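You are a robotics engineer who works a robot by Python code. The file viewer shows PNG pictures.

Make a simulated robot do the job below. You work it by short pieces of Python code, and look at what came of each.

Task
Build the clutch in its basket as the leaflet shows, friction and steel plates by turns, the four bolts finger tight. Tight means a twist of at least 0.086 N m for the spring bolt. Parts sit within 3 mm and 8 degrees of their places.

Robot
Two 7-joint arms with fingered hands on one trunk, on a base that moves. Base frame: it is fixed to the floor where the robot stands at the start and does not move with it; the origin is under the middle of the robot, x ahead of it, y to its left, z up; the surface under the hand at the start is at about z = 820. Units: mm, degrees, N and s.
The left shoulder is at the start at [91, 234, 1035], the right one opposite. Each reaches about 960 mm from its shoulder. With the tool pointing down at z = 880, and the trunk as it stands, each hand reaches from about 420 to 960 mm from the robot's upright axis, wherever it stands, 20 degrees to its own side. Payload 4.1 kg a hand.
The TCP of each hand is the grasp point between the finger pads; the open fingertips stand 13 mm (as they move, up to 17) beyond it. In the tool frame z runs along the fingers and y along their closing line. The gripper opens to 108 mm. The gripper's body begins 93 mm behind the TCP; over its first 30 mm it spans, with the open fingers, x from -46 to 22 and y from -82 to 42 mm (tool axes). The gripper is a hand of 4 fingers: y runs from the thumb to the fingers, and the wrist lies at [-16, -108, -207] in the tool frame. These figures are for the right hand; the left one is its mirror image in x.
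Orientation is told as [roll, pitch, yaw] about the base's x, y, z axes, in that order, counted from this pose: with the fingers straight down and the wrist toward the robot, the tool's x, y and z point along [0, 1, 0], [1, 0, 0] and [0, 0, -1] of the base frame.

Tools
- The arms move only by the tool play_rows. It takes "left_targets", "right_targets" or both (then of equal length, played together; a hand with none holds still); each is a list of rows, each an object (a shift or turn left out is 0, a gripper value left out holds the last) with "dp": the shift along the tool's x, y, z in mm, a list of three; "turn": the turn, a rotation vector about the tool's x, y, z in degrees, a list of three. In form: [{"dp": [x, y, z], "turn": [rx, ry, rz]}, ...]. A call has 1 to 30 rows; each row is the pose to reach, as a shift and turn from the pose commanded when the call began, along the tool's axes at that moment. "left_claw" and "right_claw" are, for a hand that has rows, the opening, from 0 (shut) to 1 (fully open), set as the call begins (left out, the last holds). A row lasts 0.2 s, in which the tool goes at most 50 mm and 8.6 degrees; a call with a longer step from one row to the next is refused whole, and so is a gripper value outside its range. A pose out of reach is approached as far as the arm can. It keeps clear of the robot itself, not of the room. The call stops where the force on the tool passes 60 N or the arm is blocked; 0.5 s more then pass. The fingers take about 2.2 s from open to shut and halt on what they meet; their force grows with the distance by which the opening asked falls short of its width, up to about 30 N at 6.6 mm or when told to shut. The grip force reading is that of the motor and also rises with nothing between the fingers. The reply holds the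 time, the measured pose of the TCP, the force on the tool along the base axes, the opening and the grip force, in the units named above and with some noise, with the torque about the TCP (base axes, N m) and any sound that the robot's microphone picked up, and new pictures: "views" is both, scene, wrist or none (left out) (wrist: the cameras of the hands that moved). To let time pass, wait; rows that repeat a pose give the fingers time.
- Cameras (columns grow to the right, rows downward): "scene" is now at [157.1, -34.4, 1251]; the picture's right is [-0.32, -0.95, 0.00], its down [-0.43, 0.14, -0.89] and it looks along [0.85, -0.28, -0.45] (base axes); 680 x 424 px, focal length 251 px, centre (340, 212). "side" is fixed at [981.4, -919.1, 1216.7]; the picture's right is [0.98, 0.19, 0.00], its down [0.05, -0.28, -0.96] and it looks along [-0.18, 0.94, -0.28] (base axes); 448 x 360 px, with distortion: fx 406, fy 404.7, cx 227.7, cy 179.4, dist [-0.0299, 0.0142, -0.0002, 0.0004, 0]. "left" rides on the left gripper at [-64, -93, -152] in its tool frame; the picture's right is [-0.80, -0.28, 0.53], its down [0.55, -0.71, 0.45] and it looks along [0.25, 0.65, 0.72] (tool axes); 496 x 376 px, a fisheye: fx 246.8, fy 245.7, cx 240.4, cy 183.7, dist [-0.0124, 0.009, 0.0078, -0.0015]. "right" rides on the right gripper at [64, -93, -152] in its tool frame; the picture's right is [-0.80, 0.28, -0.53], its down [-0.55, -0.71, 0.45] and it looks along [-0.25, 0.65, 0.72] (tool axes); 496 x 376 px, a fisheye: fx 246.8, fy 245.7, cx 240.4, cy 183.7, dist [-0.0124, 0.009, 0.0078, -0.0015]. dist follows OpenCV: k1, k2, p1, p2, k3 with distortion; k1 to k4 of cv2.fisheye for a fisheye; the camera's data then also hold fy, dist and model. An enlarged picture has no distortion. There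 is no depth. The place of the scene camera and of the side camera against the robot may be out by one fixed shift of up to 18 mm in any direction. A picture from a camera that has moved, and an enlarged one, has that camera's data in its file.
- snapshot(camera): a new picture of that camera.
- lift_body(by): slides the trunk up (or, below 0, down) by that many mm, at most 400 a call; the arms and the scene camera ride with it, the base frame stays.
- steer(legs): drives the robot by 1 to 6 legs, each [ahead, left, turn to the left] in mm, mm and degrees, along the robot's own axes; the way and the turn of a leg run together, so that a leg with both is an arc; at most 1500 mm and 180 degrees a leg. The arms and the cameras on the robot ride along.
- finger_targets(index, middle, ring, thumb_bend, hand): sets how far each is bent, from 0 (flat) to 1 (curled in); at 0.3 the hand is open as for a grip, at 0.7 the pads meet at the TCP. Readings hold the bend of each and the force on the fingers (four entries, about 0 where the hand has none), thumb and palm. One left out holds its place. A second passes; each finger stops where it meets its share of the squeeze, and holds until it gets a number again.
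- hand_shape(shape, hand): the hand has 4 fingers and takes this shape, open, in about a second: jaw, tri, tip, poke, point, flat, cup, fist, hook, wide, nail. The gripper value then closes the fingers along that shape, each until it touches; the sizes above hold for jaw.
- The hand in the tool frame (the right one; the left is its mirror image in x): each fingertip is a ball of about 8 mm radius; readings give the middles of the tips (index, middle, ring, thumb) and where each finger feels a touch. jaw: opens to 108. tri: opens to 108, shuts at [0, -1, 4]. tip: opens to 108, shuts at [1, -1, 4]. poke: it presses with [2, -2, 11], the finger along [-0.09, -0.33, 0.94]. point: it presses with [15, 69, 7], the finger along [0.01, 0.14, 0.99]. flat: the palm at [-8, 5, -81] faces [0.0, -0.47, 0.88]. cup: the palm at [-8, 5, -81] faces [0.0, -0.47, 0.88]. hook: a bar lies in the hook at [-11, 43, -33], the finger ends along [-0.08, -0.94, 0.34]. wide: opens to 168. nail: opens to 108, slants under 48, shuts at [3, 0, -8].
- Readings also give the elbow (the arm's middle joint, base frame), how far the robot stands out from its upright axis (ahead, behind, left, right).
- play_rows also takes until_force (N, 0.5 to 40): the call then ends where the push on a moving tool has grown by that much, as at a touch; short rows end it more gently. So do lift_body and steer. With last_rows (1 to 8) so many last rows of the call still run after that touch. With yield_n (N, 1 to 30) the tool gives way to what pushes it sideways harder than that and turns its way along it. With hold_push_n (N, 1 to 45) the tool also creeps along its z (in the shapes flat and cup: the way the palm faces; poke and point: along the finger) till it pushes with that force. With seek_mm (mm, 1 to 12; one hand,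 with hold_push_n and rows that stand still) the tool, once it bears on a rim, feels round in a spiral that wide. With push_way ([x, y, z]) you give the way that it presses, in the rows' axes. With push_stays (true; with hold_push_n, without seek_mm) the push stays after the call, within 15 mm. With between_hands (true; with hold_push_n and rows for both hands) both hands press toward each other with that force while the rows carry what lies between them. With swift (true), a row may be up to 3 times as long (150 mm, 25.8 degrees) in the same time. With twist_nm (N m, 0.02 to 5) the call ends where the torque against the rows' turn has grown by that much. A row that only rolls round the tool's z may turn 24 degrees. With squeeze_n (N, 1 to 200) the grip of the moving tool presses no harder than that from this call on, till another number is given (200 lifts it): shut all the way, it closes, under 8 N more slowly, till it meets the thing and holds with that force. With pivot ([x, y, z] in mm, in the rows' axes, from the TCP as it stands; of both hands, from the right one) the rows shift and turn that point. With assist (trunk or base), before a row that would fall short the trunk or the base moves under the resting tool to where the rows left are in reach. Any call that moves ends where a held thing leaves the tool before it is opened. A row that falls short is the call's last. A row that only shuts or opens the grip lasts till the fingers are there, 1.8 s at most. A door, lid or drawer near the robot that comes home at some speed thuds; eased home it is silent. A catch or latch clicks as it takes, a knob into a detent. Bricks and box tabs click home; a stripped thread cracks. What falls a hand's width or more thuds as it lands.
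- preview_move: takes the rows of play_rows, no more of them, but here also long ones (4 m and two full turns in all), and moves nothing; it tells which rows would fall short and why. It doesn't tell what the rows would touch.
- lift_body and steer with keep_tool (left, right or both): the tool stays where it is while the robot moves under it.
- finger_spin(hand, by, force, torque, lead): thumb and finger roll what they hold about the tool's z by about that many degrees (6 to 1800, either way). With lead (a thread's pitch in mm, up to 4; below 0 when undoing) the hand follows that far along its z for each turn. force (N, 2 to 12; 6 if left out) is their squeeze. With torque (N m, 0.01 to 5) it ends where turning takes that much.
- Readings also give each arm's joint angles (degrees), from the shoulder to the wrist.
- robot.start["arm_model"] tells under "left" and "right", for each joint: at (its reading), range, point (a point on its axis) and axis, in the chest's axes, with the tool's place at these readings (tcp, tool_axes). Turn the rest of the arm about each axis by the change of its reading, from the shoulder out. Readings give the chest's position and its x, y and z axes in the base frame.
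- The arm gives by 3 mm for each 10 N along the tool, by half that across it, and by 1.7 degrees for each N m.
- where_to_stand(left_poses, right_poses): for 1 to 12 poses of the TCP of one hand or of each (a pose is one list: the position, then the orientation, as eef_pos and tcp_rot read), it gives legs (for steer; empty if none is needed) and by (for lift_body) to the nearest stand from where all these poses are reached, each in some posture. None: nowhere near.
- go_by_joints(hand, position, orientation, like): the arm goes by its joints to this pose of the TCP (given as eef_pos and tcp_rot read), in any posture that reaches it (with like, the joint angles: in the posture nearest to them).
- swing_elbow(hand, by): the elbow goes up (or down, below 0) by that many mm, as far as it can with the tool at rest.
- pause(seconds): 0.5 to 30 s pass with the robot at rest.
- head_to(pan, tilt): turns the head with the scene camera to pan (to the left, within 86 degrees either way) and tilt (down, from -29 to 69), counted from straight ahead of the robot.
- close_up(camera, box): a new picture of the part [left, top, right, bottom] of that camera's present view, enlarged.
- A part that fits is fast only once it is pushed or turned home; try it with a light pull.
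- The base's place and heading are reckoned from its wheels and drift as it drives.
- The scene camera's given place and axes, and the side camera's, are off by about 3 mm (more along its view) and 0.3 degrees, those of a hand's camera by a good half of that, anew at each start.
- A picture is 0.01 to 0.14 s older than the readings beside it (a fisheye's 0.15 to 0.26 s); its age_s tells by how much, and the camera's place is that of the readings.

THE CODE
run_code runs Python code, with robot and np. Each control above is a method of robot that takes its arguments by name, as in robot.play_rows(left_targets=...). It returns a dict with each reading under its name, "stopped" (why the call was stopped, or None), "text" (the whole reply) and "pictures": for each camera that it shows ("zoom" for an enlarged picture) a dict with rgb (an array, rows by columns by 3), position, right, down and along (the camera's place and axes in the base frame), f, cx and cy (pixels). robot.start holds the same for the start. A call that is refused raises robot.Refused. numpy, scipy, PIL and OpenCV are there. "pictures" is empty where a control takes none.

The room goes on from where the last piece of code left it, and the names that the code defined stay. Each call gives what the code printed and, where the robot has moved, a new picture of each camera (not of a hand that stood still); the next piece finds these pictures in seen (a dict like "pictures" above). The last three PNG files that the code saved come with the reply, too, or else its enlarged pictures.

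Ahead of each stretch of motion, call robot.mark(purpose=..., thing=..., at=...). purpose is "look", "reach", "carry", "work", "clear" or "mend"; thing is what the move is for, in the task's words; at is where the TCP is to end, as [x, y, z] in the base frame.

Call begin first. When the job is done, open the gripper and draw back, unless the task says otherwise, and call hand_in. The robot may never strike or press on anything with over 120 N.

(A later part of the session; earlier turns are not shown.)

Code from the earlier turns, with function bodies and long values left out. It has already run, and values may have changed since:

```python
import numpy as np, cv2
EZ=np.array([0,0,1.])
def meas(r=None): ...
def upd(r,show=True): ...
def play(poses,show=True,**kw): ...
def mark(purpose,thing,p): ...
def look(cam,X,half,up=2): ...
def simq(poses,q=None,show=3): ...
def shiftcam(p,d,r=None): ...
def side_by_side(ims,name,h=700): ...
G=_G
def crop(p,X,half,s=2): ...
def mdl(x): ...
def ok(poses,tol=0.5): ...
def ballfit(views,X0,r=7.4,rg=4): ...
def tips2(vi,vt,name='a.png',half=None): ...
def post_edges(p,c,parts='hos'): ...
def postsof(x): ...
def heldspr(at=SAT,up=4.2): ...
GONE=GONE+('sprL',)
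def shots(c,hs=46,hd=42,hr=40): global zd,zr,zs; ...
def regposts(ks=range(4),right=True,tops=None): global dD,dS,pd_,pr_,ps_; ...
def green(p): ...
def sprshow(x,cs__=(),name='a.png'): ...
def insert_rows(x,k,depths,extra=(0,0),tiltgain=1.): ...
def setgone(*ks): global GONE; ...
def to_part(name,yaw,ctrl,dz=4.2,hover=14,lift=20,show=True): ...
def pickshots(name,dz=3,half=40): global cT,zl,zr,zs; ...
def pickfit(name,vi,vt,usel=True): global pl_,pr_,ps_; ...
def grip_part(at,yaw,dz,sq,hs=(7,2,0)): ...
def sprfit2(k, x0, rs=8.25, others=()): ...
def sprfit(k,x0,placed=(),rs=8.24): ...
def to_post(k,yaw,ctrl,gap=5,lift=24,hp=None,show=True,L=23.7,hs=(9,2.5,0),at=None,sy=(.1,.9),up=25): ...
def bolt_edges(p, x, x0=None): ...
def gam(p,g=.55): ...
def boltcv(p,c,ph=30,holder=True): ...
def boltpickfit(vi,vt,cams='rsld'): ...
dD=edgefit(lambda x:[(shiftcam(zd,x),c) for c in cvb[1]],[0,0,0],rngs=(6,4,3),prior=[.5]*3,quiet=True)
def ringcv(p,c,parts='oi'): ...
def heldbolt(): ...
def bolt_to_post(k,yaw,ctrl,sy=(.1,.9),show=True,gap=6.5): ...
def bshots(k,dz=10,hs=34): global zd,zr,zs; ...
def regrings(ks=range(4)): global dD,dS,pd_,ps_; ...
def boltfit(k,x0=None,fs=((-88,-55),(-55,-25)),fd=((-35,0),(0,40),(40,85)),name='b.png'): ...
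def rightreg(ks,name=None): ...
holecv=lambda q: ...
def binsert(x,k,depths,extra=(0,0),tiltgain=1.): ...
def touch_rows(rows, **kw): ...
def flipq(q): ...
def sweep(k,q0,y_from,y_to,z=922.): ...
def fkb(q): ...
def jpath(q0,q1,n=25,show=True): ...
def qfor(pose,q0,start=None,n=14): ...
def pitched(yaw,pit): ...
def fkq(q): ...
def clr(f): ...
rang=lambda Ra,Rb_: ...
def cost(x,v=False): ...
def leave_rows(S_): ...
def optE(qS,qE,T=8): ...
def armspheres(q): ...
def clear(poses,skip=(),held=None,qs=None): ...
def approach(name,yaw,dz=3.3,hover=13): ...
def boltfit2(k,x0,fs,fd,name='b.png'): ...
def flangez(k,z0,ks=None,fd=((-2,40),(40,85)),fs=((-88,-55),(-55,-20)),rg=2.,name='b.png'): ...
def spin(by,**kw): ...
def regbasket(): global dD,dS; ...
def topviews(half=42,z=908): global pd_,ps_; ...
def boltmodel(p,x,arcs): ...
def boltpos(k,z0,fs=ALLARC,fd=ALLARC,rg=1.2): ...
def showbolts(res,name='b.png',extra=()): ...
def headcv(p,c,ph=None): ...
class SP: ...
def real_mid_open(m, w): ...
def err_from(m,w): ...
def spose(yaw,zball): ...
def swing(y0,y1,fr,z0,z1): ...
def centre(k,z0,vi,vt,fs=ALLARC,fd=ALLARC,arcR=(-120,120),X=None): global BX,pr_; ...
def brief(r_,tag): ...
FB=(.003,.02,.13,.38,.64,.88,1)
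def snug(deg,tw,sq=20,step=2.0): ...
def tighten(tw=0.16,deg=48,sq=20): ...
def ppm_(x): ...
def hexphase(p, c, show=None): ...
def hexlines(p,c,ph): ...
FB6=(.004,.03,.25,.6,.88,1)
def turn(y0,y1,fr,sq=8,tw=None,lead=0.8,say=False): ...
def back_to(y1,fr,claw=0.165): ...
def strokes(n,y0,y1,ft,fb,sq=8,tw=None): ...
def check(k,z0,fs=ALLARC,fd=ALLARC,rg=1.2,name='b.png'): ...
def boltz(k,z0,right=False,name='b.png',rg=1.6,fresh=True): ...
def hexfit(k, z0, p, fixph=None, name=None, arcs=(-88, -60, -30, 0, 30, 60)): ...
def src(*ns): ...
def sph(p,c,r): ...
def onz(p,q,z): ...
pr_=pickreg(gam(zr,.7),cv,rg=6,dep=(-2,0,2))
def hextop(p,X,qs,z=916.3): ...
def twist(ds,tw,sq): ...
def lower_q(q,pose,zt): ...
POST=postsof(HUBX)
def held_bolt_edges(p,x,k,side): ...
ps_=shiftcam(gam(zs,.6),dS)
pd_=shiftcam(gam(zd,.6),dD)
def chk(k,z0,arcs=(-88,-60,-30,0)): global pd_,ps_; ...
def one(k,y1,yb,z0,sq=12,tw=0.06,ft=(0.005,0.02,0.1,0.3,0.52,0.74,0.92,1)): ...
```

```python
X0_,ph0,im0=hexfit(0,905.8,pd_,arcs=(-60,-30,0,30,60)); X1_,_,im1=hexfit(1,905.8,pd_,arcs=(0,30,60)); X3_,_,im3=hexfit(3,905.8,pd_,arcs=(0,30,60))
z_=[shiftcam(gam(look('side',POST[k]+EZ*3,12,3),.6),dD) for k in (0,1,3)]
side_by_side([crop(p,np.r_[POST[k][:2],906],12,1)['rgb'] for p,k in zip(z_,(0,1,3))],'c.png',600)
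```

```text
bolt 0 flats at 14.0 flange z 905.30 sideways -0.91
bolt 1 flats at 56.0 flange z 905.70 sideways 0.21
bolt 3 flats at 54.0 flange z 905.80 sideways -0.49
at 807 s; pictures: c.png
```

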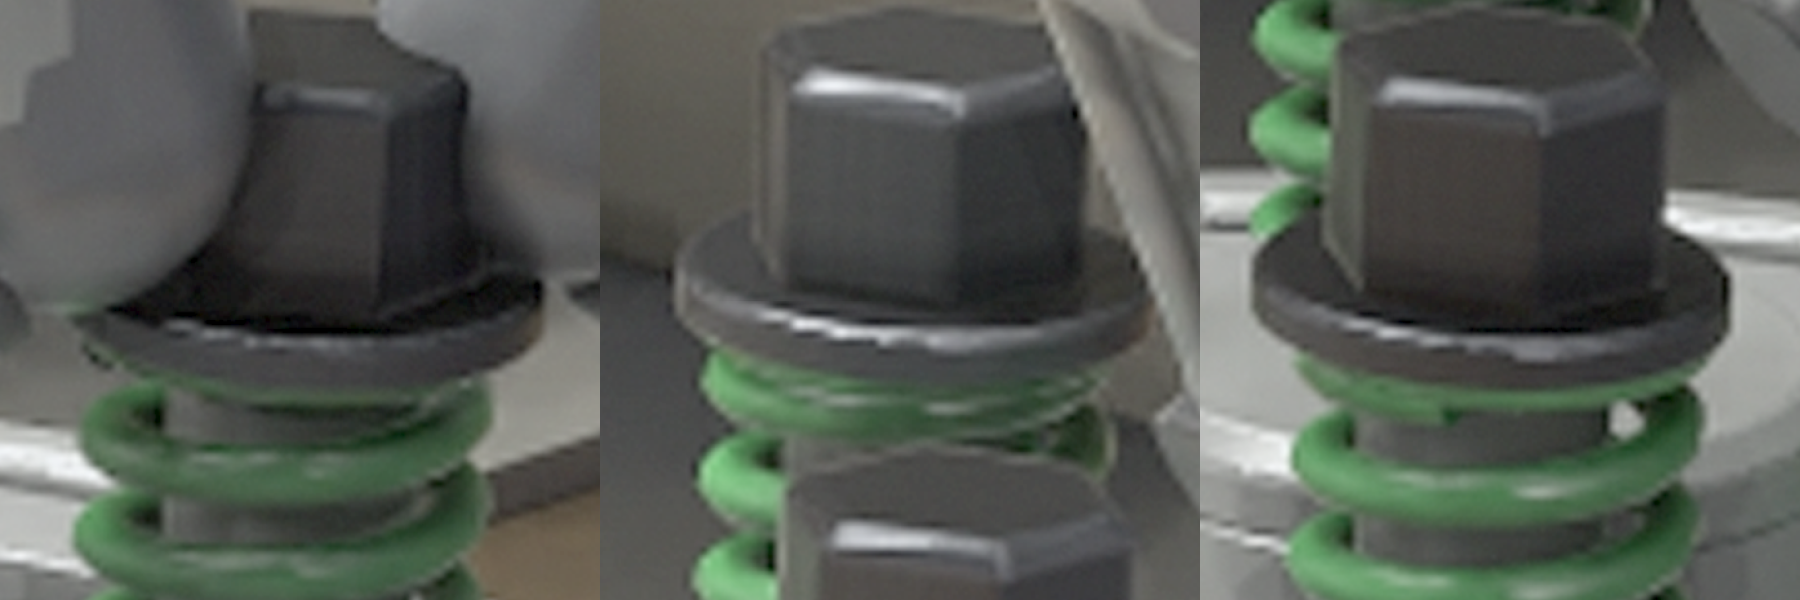

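```python
FBS=(0.004,0.03,0.2,0.48,0.75,0.92,0.985,1)
r_=back_to(129,FBS); brief(r_,'back'); print((meas()[0]-G.cmd[0]).round(2))
X,ph=chk(0,905.7); hexfit(1,905.7,ps_); hexfit(3,905.7,ps_)
m_=centre(0,905.8,[('r',50,200),('s',20,130)],[('r',190,290),('s',100,200),('d',140,190),('d',-10,40)],X=np.r_[POST[0][:2],905.8],arcR=(-120,30))
print('e',err_from(m_,G.r['right_grip_width']).round(2))
```

```text
back t 809.1 yaw 129 F [-0.1, -0.5, 0.4] Mz -0.02 w 21.3 ff 0.0/0.0 elb z 1113 q6 -59  
[ 1.14 -0.87  0.32]
dS [ 0.93  0.38 -0.68] dD [0.07 0.05 0.16]
bolt 0 flats at 3.0 flange z 905.80 sideways 0.14
bolt 1 flats at 51.0 flange z 905.70 sideways 0.00
bolt 3 flats at 56.0 flange z 905.80 sideways -0.70
gsearch [ 0.95 -0.5   0.    0.  ] next [ 0.92 -1.5   0.75  2.  ]
reg [-0.35  0.08 -0.11] in cam axes [-0.31 -0.2   0.05]
ball miss [np.float64(0.65), np.float64(0.65)] tool [-2.02 17.4   4.93]
ball miss [np.float64(0.5), np.float64(1.43), np.float64(2.47), np.float64(0.83)] tool [ -0.88 -18.45   2.16]
middle in commanded tool axes [-1.45 -0.53  3.55]
grip point on the bolt minus shut pinch (tool axes) [ 0.16 -0.6   0.23]
e [1.03 0.11 0.25]
at 809 s; pictures: scene, right, side, c.png, a.png, b.png
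```

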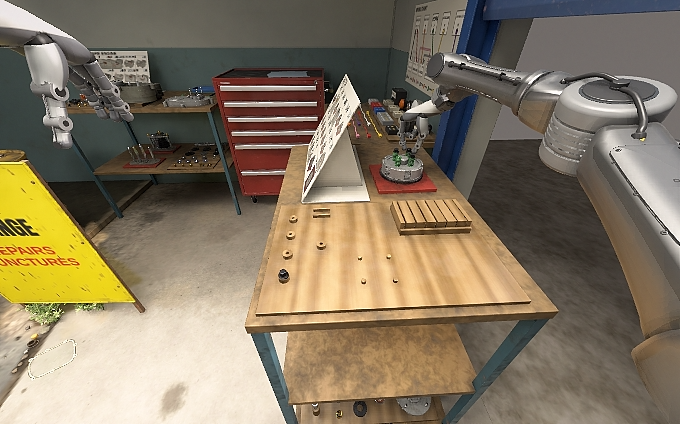

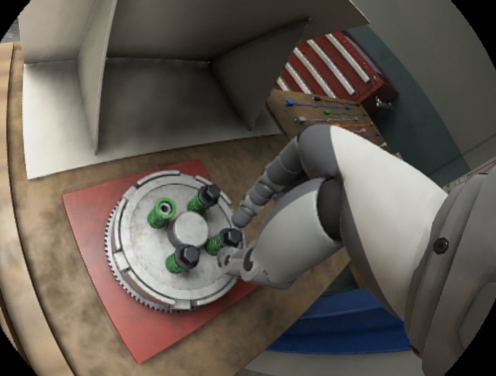

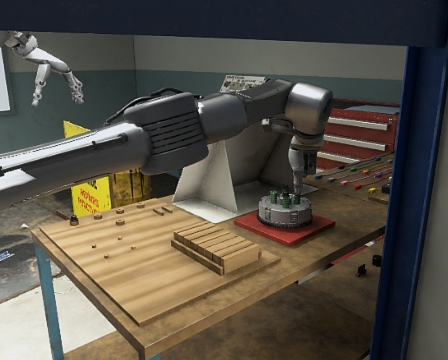

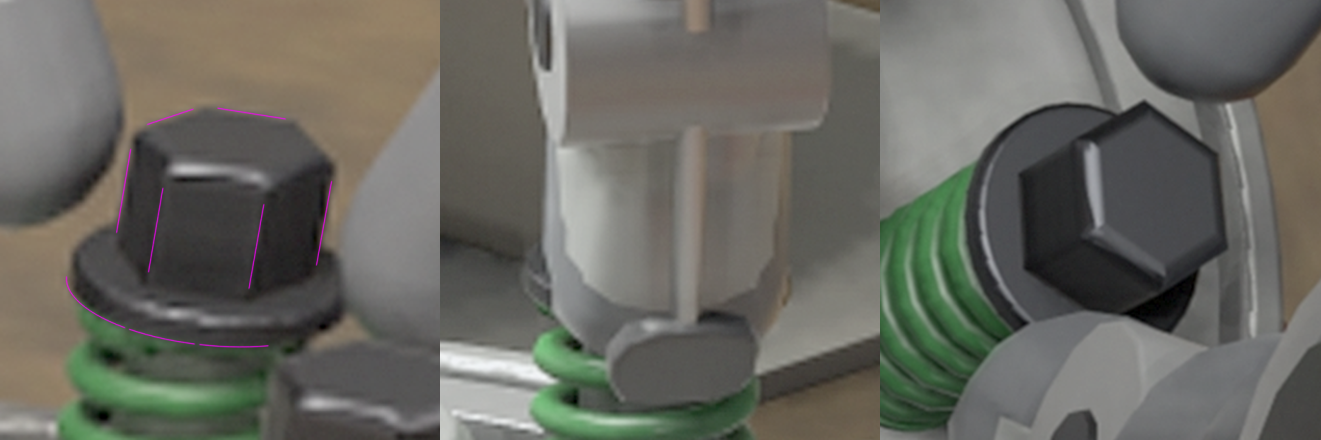

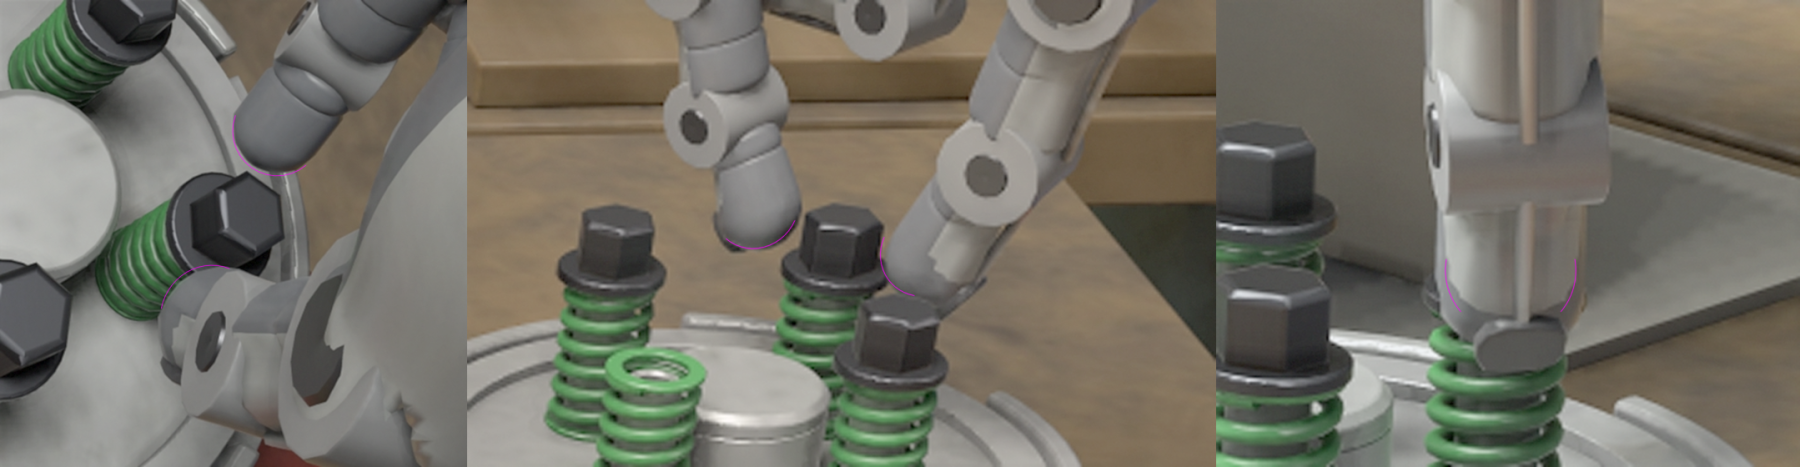

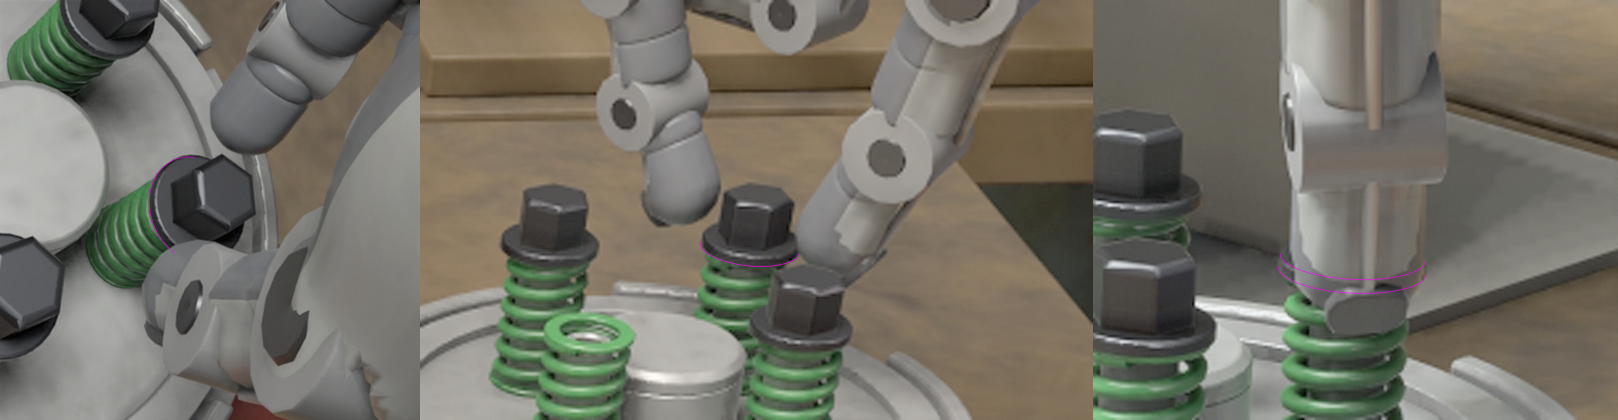

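```python
SP.e={61:(1.2,-1.6,-.1),129:(1.0,-0.1,0)}; SP.z=913.3
r_=twist(np.r_[.1,.3,.8,np.arange(4,64,5.4),67,68],0.06,26)
X,ph=chk(0,905.7)
```

```text
!! off 1.7
twist t 812.2 yaw 81 F [-0.9, -0.3, -0.2] Mz 0.04 w 3.5 ff 26.6/26.2 elb z 1176 q6 -46 stopped in row 13 (right hand): the torque grew by the amount asked; the commanded pose is now the measured one 
turned 47.8 M [0.01, -0.03, 0.04] F tool [ 0.4 -0.9  0.2] off tool [-1.1 -0.5 -1.3] [[1.8, 6.0, 4.7], None, None, [1.1, -6.2, 2.9]]
dS [ 0.8   0.19 -0.71] dD [0.06 0.05 0.14]
bolt 0 flats at 33.0 flange z 905.60 sideways 0.21
at 812 s; pictures: scene, right, side, a.png, c.png
```

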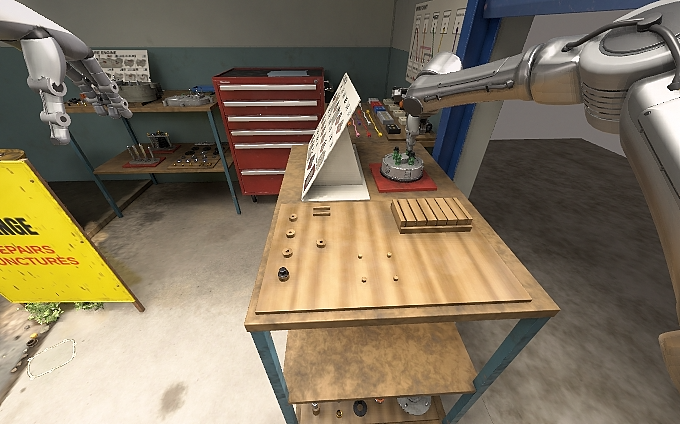

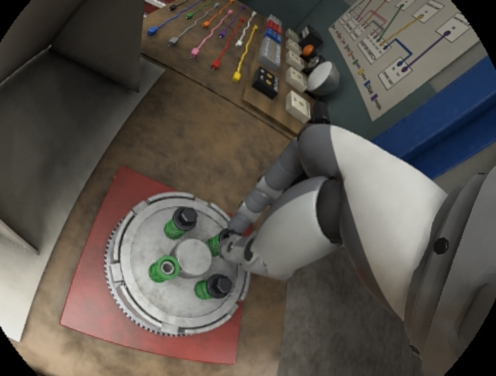

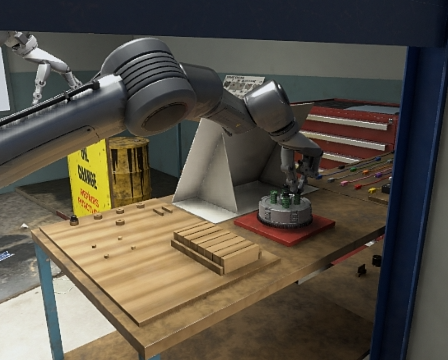

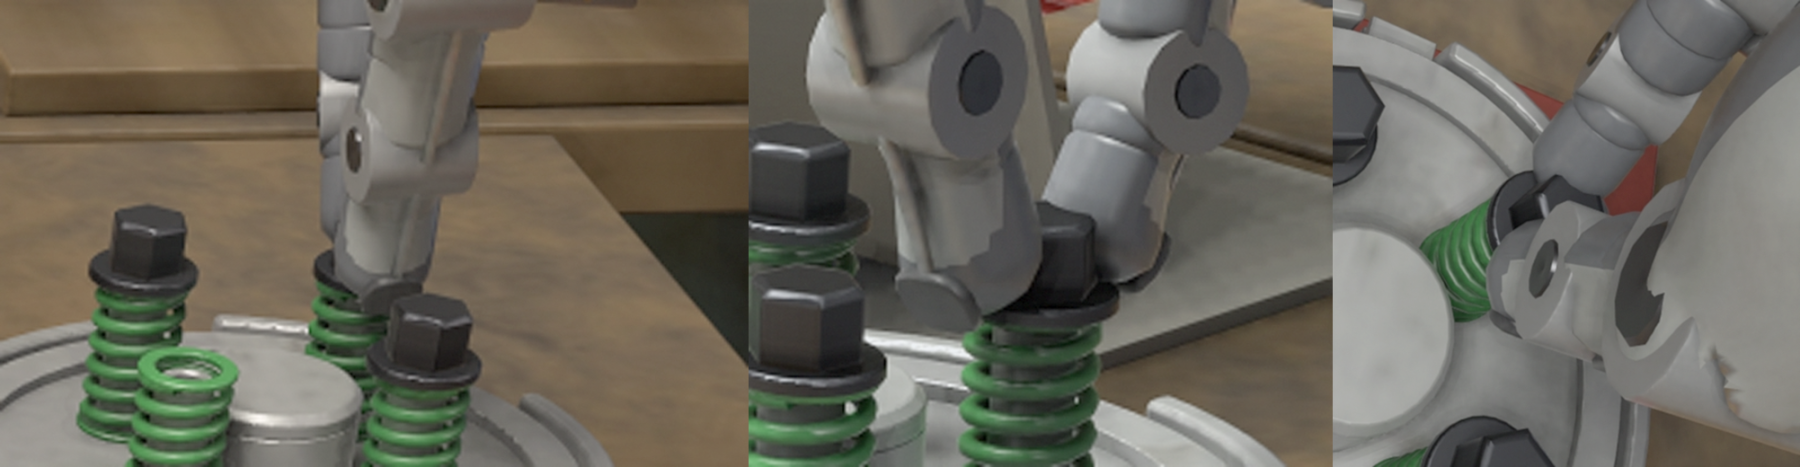

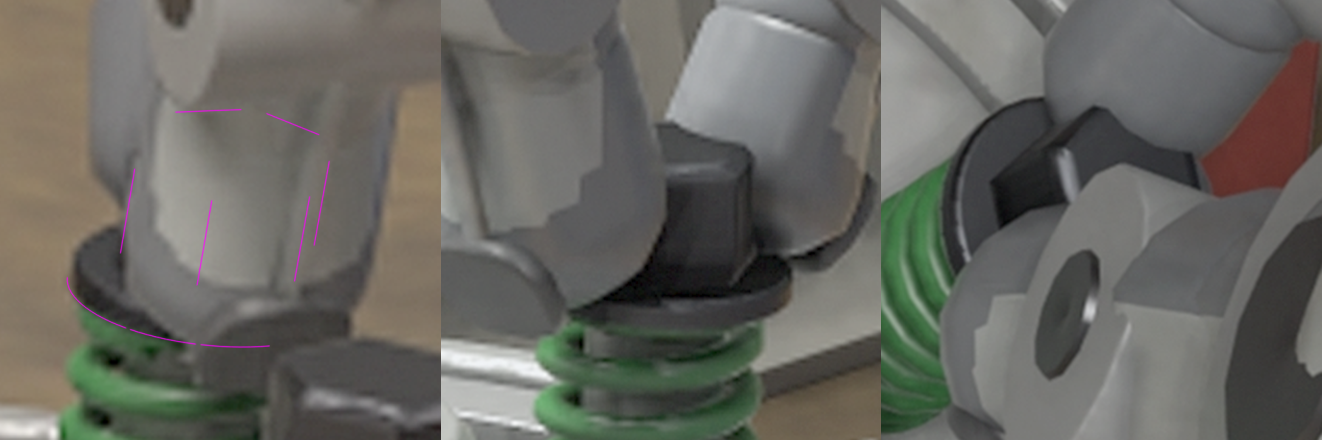

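```python
r_=back_to(102,(0.01,0.06,0.35,0.75,0.95,1),claw=0.19); brief(r_,'back'); print((meas()[0]-G.cmd[0]).round(2))
X,ph=chk(0,905.7)
m_=centre(0,905.8,[('r',50,200),('s',100,190),('d',0,100)],[('r',190,290),('s',110,200),('d',-10,50)],X=np.r_[POST[0][:2],905.8],arcR=(-120,30))
print('e',err_from(m_,G.r['right_grip_width']).round(2))
Xr,phr,imr=hexfit(0,905.8,pr_,arcs=(-88,-60,-30)); side_by_side([imr,crop(pr_,Xr+EZ*5,16,2)['rgb']],'c.png',440)
```

```text
back t 814.0 yaw 102 F [-0.5, 0.4, 0.0] Mz 0.00 w 24.1 ff 0.0/0.0 elb z 1150 q6 -45  
[ 1.27 -1.09  0.66]
dS [ 0.78  0.25 -0.76] dD [0.07 0.05 0.15]
bolt 0 flats at 5.0 flange z 905.60 sideways 0.42
gsearch [ 0.97 -0.25 -0.5  -2.  ] next [ 0.97 -0.75  0.5   2.  ]
reg [-1.51 -0.27  1.49] in cam axes [-0.45 -0.72 -1.96]
ball miss [np.float64(1.12), np.float64(0.95), np.float64(0.69)] tool [-2.   18.34  4.75]
ball miss [np.float64(0.29), np.float64(0.33), np.float64(0.19)] tool [ -2.6  -18.72   4.2 ]
middle in commanded tool axes [-2.3  -0.19  4.47]
grip point on the bolt minus shut pinch (tool axes) [ 0.5  -0.58 -0.63]
e [ 1.78 -0.38 -0.67]
bolt 0 flats at 25.0 flange z 906.40 sideways 0.49
at 814 s; pictures: scene, right, side, a.png, b.png, c.png
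```

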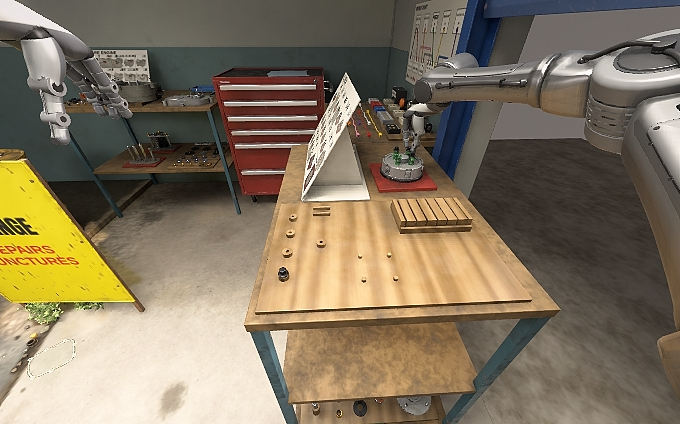

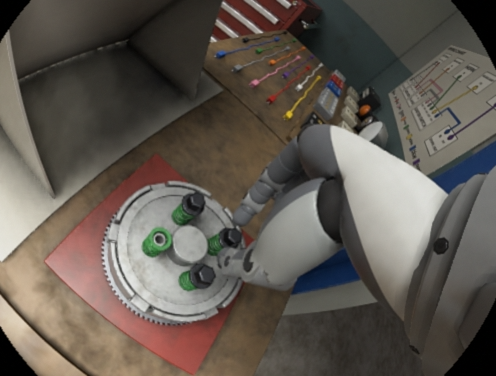

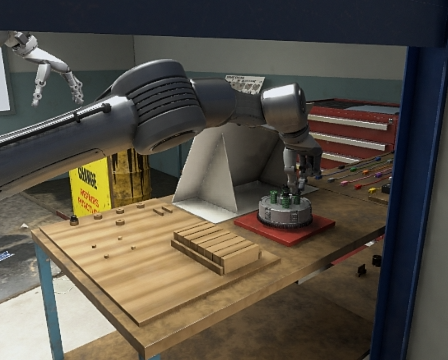

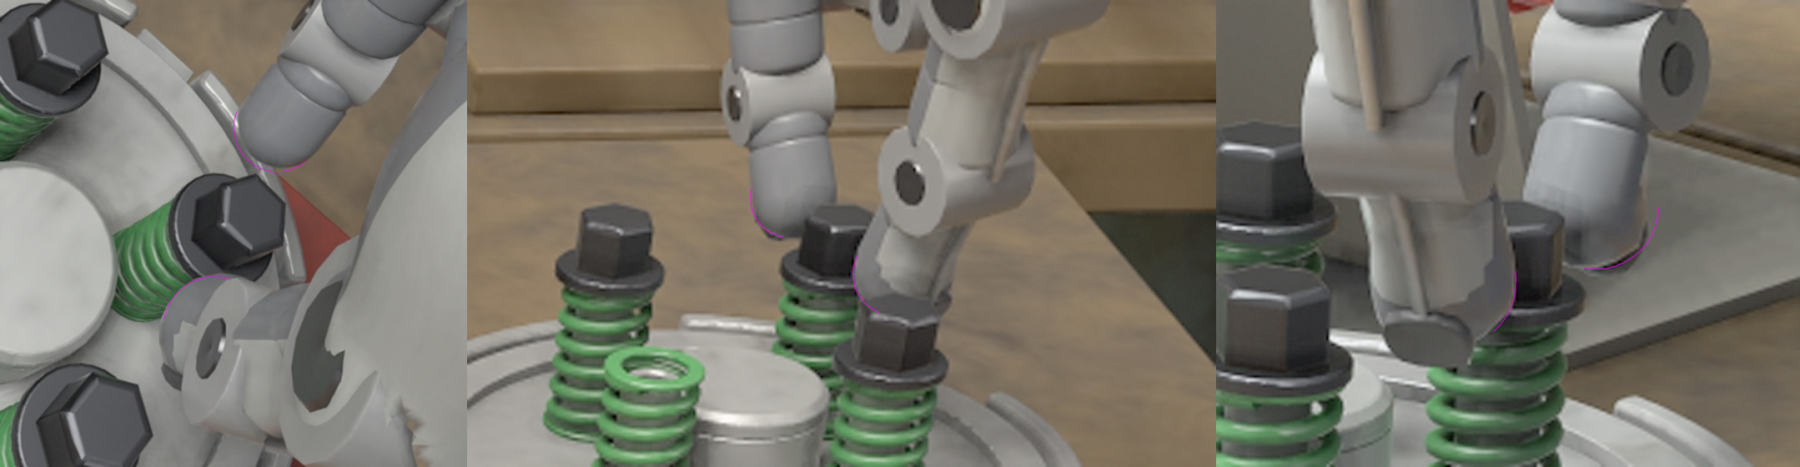

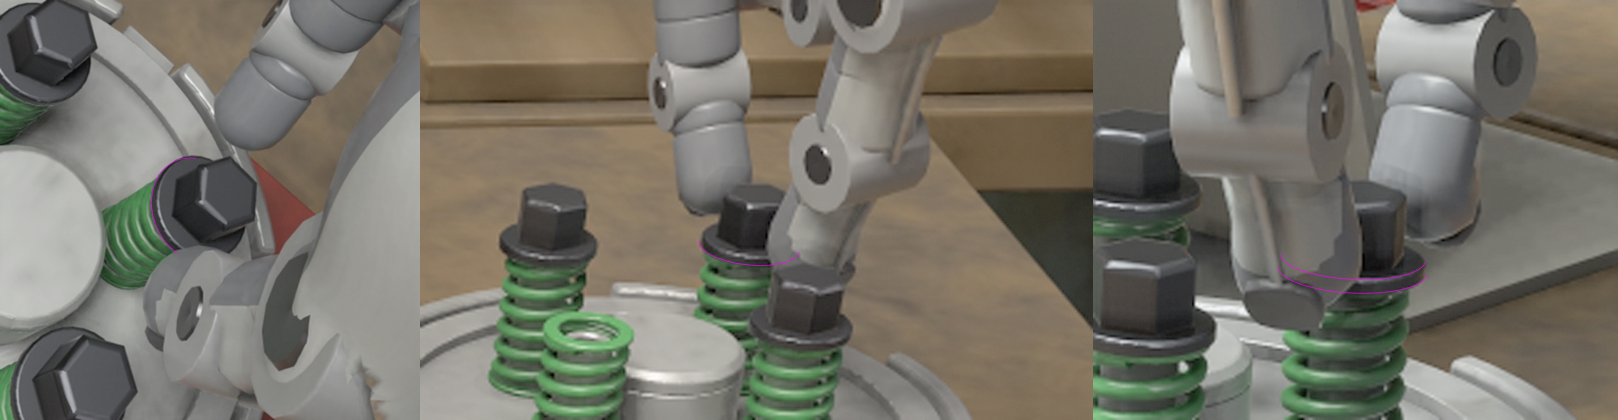

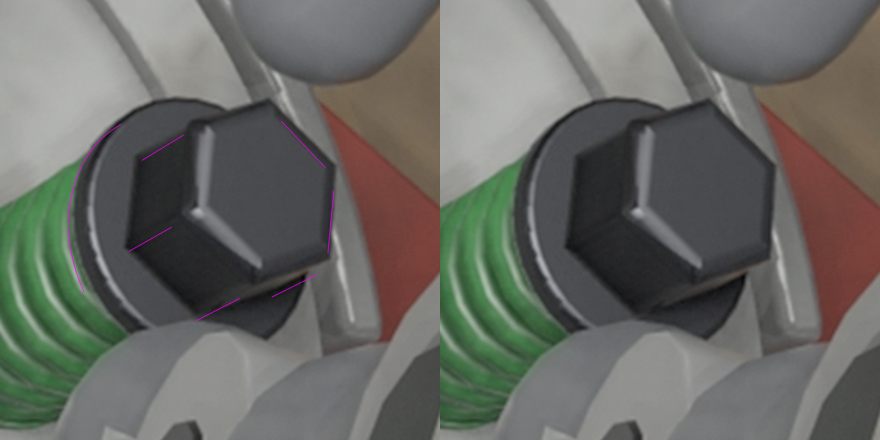

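```python
hextop(pr_,Xr,[(198,124),(271,100),(335,166),(329,259),(256,280),(191,211)])
m_=centre(0,905.8,[('r',50,200),('s',100,190),('s',-20,20),('d',140,190)],[('r',190,290),('s',130,200),('d',-10,50)],X=np.r_[POST[0][:2],905.8],arcR=(-120,30))
print('e',err_from(m_,G.r['right_grip_width']).round(2), G.r['right_fingertips'])
```

```text
[405.33 499.07 916.3 ] [6.56 6.72 6.56 6.73 6.58 6.38] [27.1 27.  27.  24.4 26.4 25.8] flats at 26.3
gsearch [ 0.97 -0.25 -0.5  -2.  ] next [ 0.97 -0.75  0.5   2.  ]
reg [-1.51 -0.27  1.49] in cam axes [-0.45 -0.72 -1.96]
ball miss [np.float64(2.15), np.float64(0.88), np.float64(0.96), np.float64(2.4)] tool [-1.04 16.83  4.19]
ball miss [np.float64(0.22), np.float64(0.2), np.float64(0.16)] tool [ -2.55 -18.66   4.16]
middle in commanded tool axes [-1.79 -0.92  4.17]
grip point on the bolt minus shut pinch (tool axes) [-0.    0.14 -0.33]
e [ 1.02 -0.82 -0.37] [[0.0, 19.4, 3.1], [-8.7, -3.9, -53.1], [-27.0, -8.4, -59.4], [-0.3, -19.4, 3.2]]
at 814 s; pictures: a.png, b.png
```

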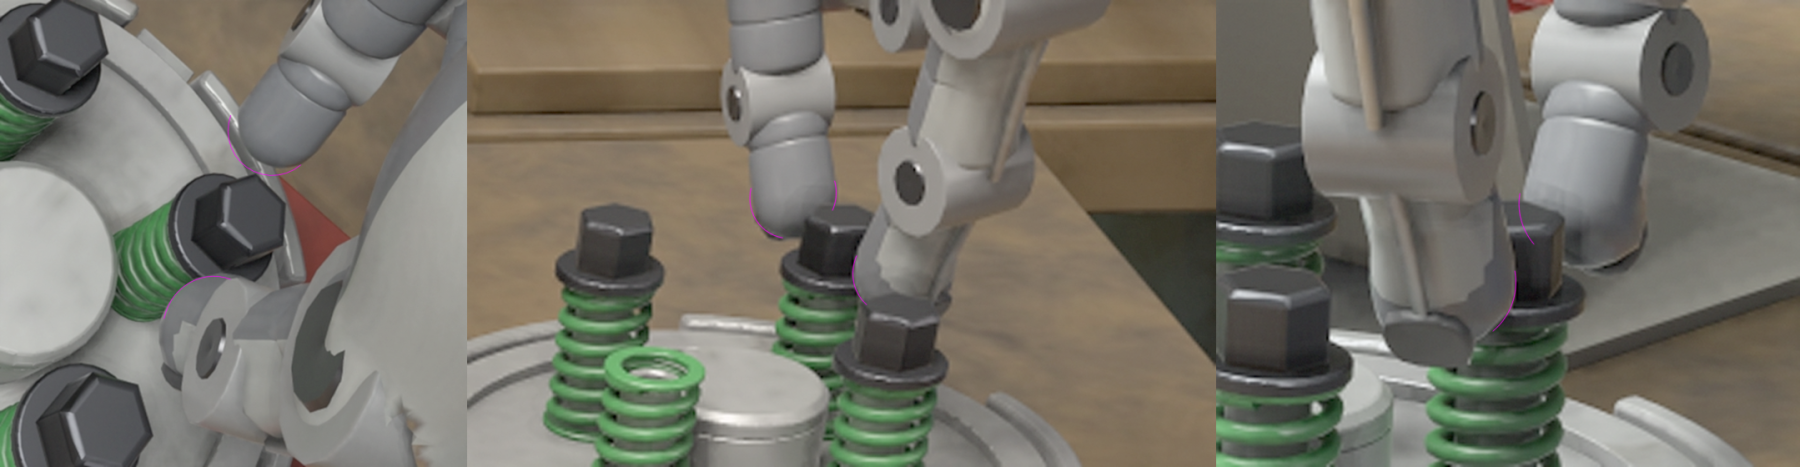

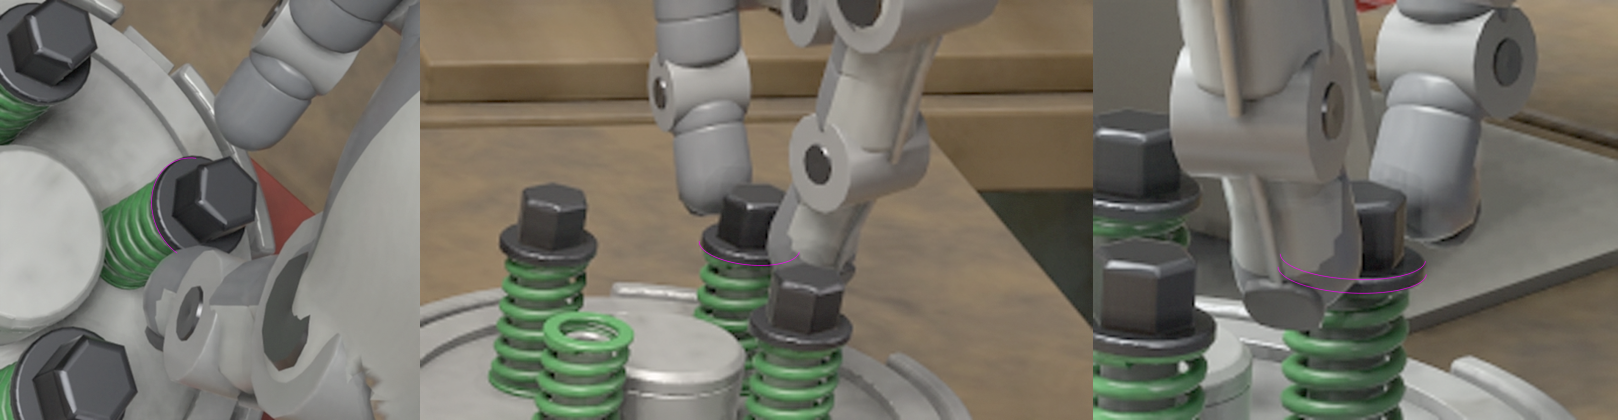

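```python
SP.e={61:(1.4,-1.6,-.4),102:(1.35,-0.75,-.45)}
mark('work','spring bolt',spose(64,SP.z)[0])
r_=twist((1.2,1.8,2.3,5.5,11.5,17.5,23.5,29,34,38,41,42),0.115,29)
X,ph=chk(0,905.7)
```

```text
!! off 2.3
twist t 818.0 yaw 61 F [2.4, 1.0, 1.5] Mz 0.08 w 6.0 ff 29.7/26.2 elb z 1180 q6 -55 stopped in row 12 (right hand): the torque grew by the amount asked; the commanded pose is now the measured one 
turned 41.3 M [0.07, -0.04, 0.08] F tool [-0.   2.6 -1.5] off tool [-1.3  1.3 -1.3] [[1.0, 4.3, 3.7], None, None, [0.7, -7.7, 1.4]]
dS [ 0.81  0.26 -0.69] dD [0.08 0.03 0.1 ]
bolt 0 flats at 40.0 flange z 905.40 sideways 1.40
at 818 s; pictures: scene, right, side, a.png, c.png
```

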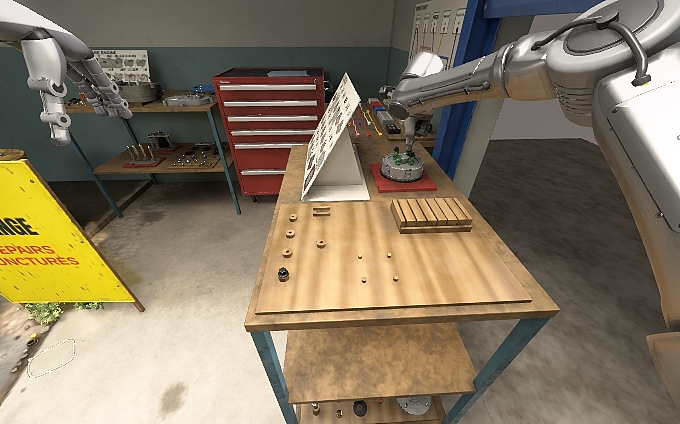

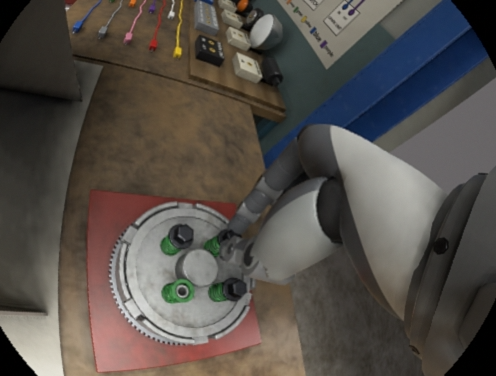

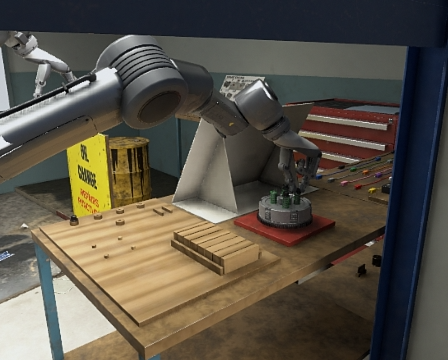

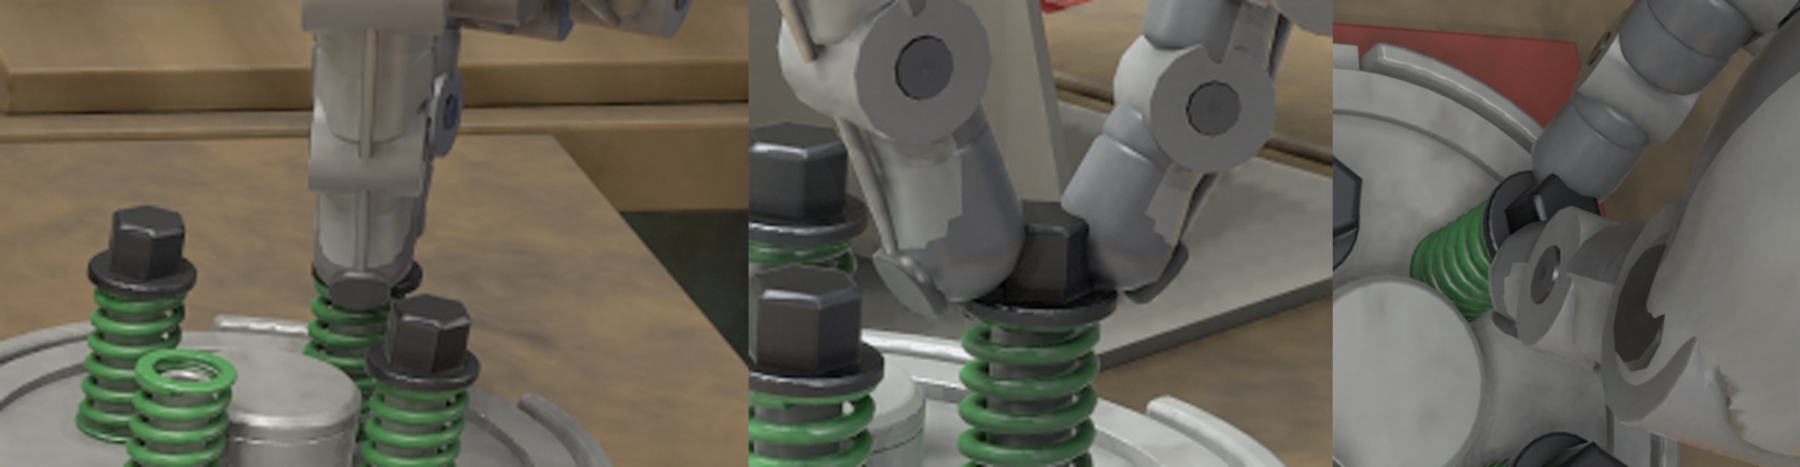

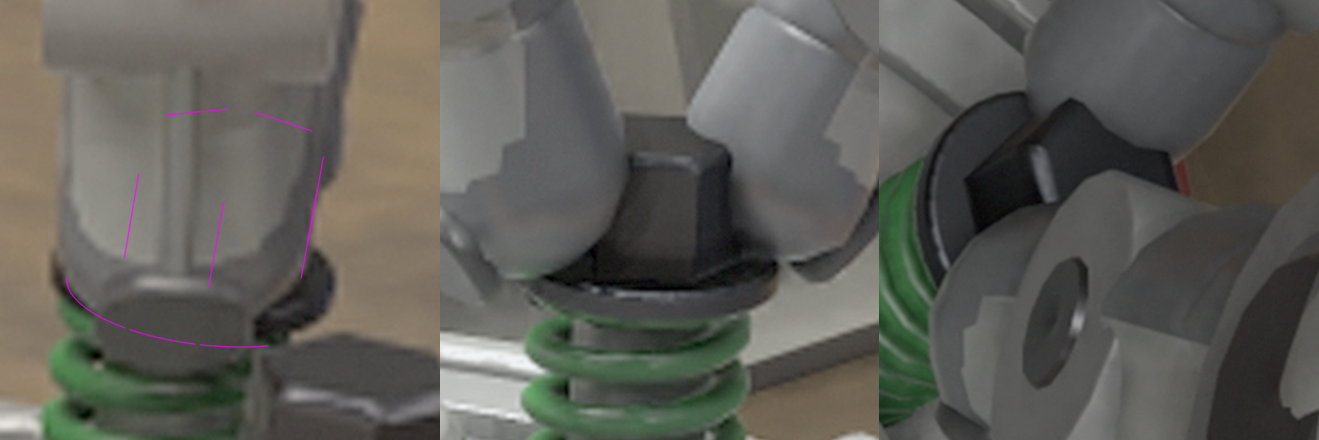

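```python
r_=twist((2.5,6.5,10,12.5,13.5),0.055,29)
X,ph=chk(0,905.7); hexfit(0,905.8,pd_,arcs=(-60,-30,0,30,60))
```

```text
twist t 819.5 yaw 47 F [1.4, 1.3, -0.6] Mz 0.11 w 5.9 ff 29.6/26.7 elb z 1177 q6 -63  
turned 13.5 M [0.01, -0.06, 0.11] F tool [1.  1.6 0.6] off tool [-1.2  0.9 -1.5] [[0.5, 4.8, 3.6], None, None, [1.2, -6.6, 2.5]]
dS [ 0.8   0.31 -0.75] dD [0.09 0.02 0.09]
bolt 0 flats at 29.0 flange z 905.20 sideways 0.07
bolt 0 flats at 59.0 flange z 905.60 sideways 0.00
at 819 s; pictures: scene, right, side, a.png, c.png
```

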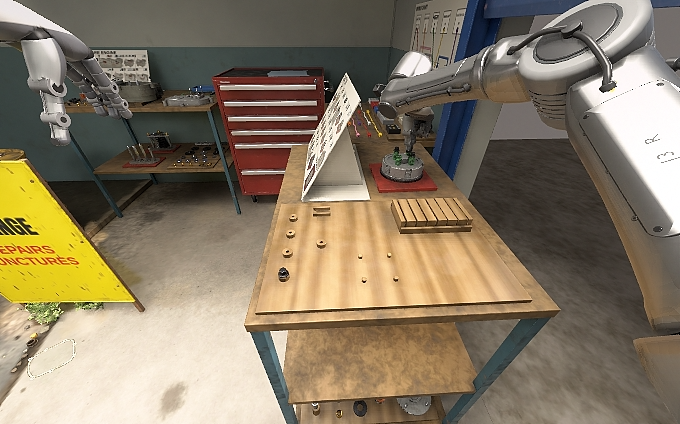

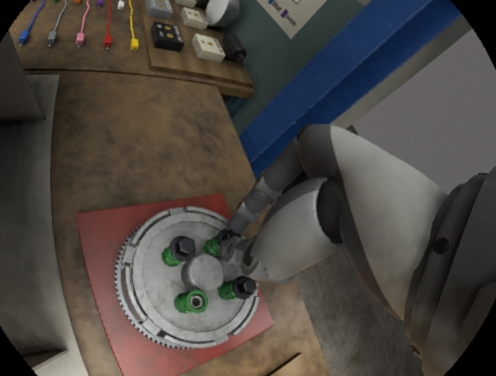

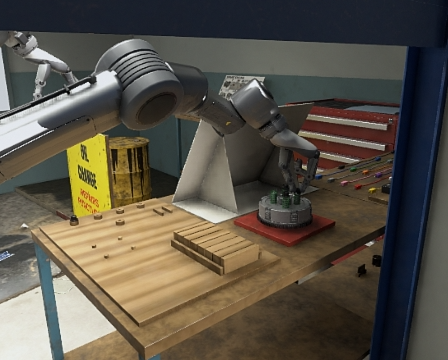

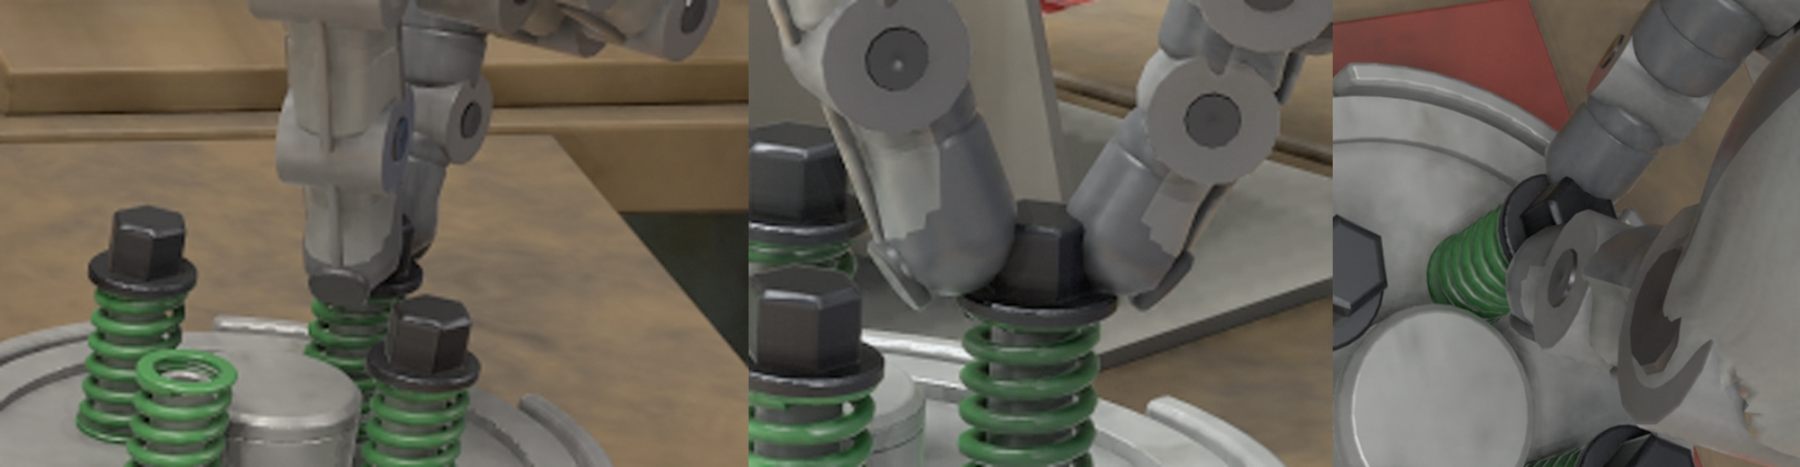

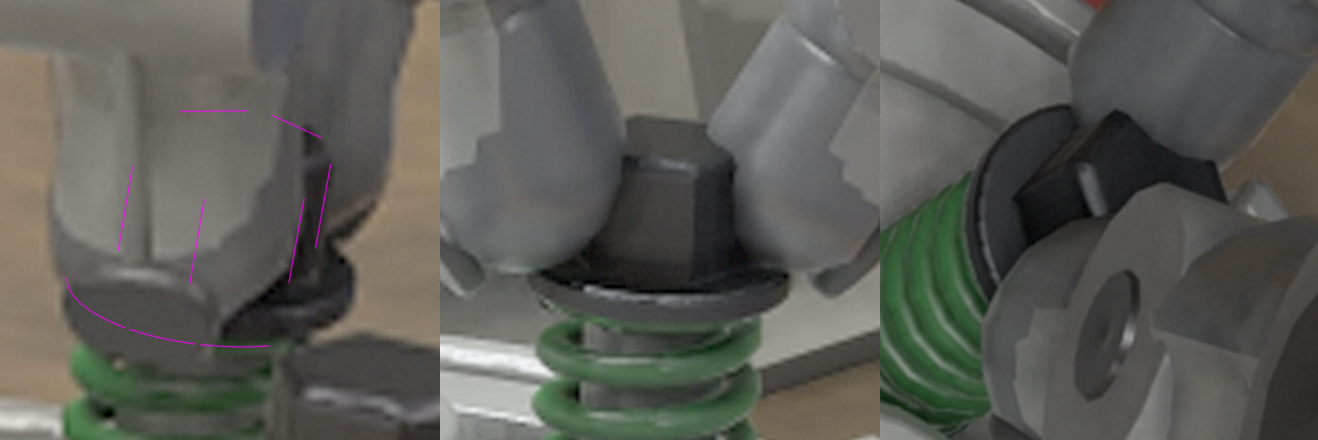

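```python
DONE=[3,1,0]
rows=[spose(47.2+dy,SP.z+dz) for dy,dz in ((0,0),(.3,.2),(2,1.5),(9,8),(21,17),(33,23.5),(41,26),(43,26.5))]
o=simq(rows,show=0); print({k:(float(v[0]),v[1]) for k,v in clear(rows,qs=[x[0] for x in o],skip=('post0','basket')+GONE).items()},o[-1][1].round())
q2=lower_q(o[-1][0],rows[-1],1088); print(q2.round(),{k:(float(v[0]),v[1]) for k,v in clear(rows[-1:],qs=[q2],skip=('post0','basket')+GONE).items()})
mark('clear','spring bolt',rows[-1][0])
r_=play(ok(rows),show=False,right_claw=0.2); brief(r_,'rise')
r_=robot.swing_elbow(hand='right',by=float(1085-r_['right_elbow'][2])); upd(r_,False); brief(r_,'elbow'); print(r_['right_joint angles'],meas()[0]-G.cmd[0])
regbasket(); topviews(40,910)
side_by_side([ps_['rgb'],pd_['rgb']],'c.png',560)
xs={k:boltpos(k,905.8,rg=1.8)[0] for k in (0,1,3)}
for k in (0,1,3): hexfit(k,905.8,ps_)
```

```text
{('hand', 'post1'): (15.8, 0), ('hand', 'post2'): (28.5, 0), ('hand', 'post3'): (15.0, 0), ('hand', 'boss'): (10.9, 0), ('arm', 'leaflet'): (19.4, 0)} [ 501.   58. 1172.]
[ 90.  54. -74.  64.  76. -66.  38.] {('hand', 'post1'): (30.0, 0), ('hand', 'post3'): (24.7, 0)}
Traceback (most recent call last):
  File "code334", line 6, in <module>
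    r_=play(ok(rows),show=False,right_claw=0.2); brief(r_,'rise')
Refused: row 5 steps farther than a row can; nothing moved
at 819 s; pictures: scene, side
```

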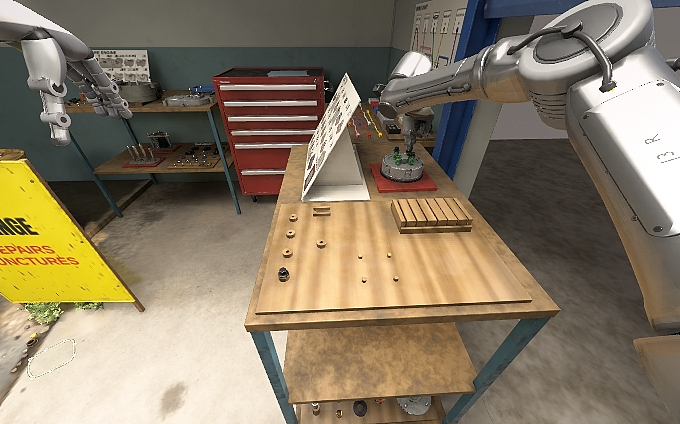

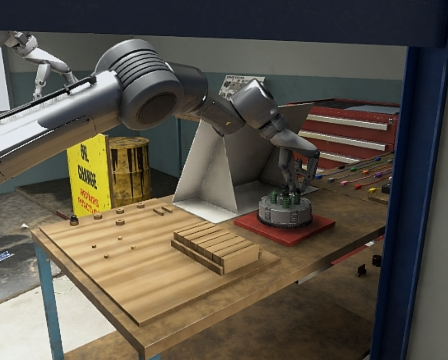

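```python
rows=[spose(47.2+dy,SP.z+dz) for dy,dz in ((0,0),(.3,.2),(2,1.5),(8,8),(16,16),(24,22),(31,25.5),(34,26.5))]
r_=play(ok(rows),show=False,right_claw=0.2); brief(r_,'rise')
r_=robot.swing_elbow(hand='right',by=float(1085-r_['right_elbow'][2])); upd(r_,False); brief(r_,'elbow'); print(r_['right_joint angles'],meas()[0]-G.cmd[0])
regbasket(); topviews(40,910)
side_by_side([ps_['rgb'],pd_['rgb']],'c.png',560)
xs={k:boltpos(k,905.8,rg=1.8)[0] for k in (0,1,3)}
for k in (0,1,3): hexfit(k,905.8,ps_)
```

```text
rise t 822.3 yaw 81 F [0.9, -0.4, -0.8] Mz 0.00 w 21.9 ff 0.1/0.0 elb z 1186 q6 -49  
elbow t 823.8 yaw 81 F [0.2, 0.4, -0.4] Mz 0.00 w 21.9 ff 0.0/0.0 elb z 1085 q6 -70  
[89.3, 53.2, -72.9, 66.4, 69.7, -70.4, 49.5] [ 1.   -1.64  1.28]
dS [ 0.8   0.25 -0.85] dD [0.08 0.05 0.15]
bolt 0 [404.93 497.88 905.71] radius 28.24 phase 42.77, over the spring top -0.09
bolt 1 [365.52 499.34 905.92] radius 27.84 phase 42.14, over the spring top 0.12
bolt 3 [403.3  458.81 905.57] radius 27.57 phase 43.83, over the spring top -0.23
bolt 0 flats at 59.0 flange z 905.50 sideways 0.28
bolt 1 flats at 51.0 flange z 906.00 sideways 0.07
bolt 3 flats at 55.0 flange z 905.60 sideways -0.63
at 824 s; pictures: scene, right, side, c.png
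```

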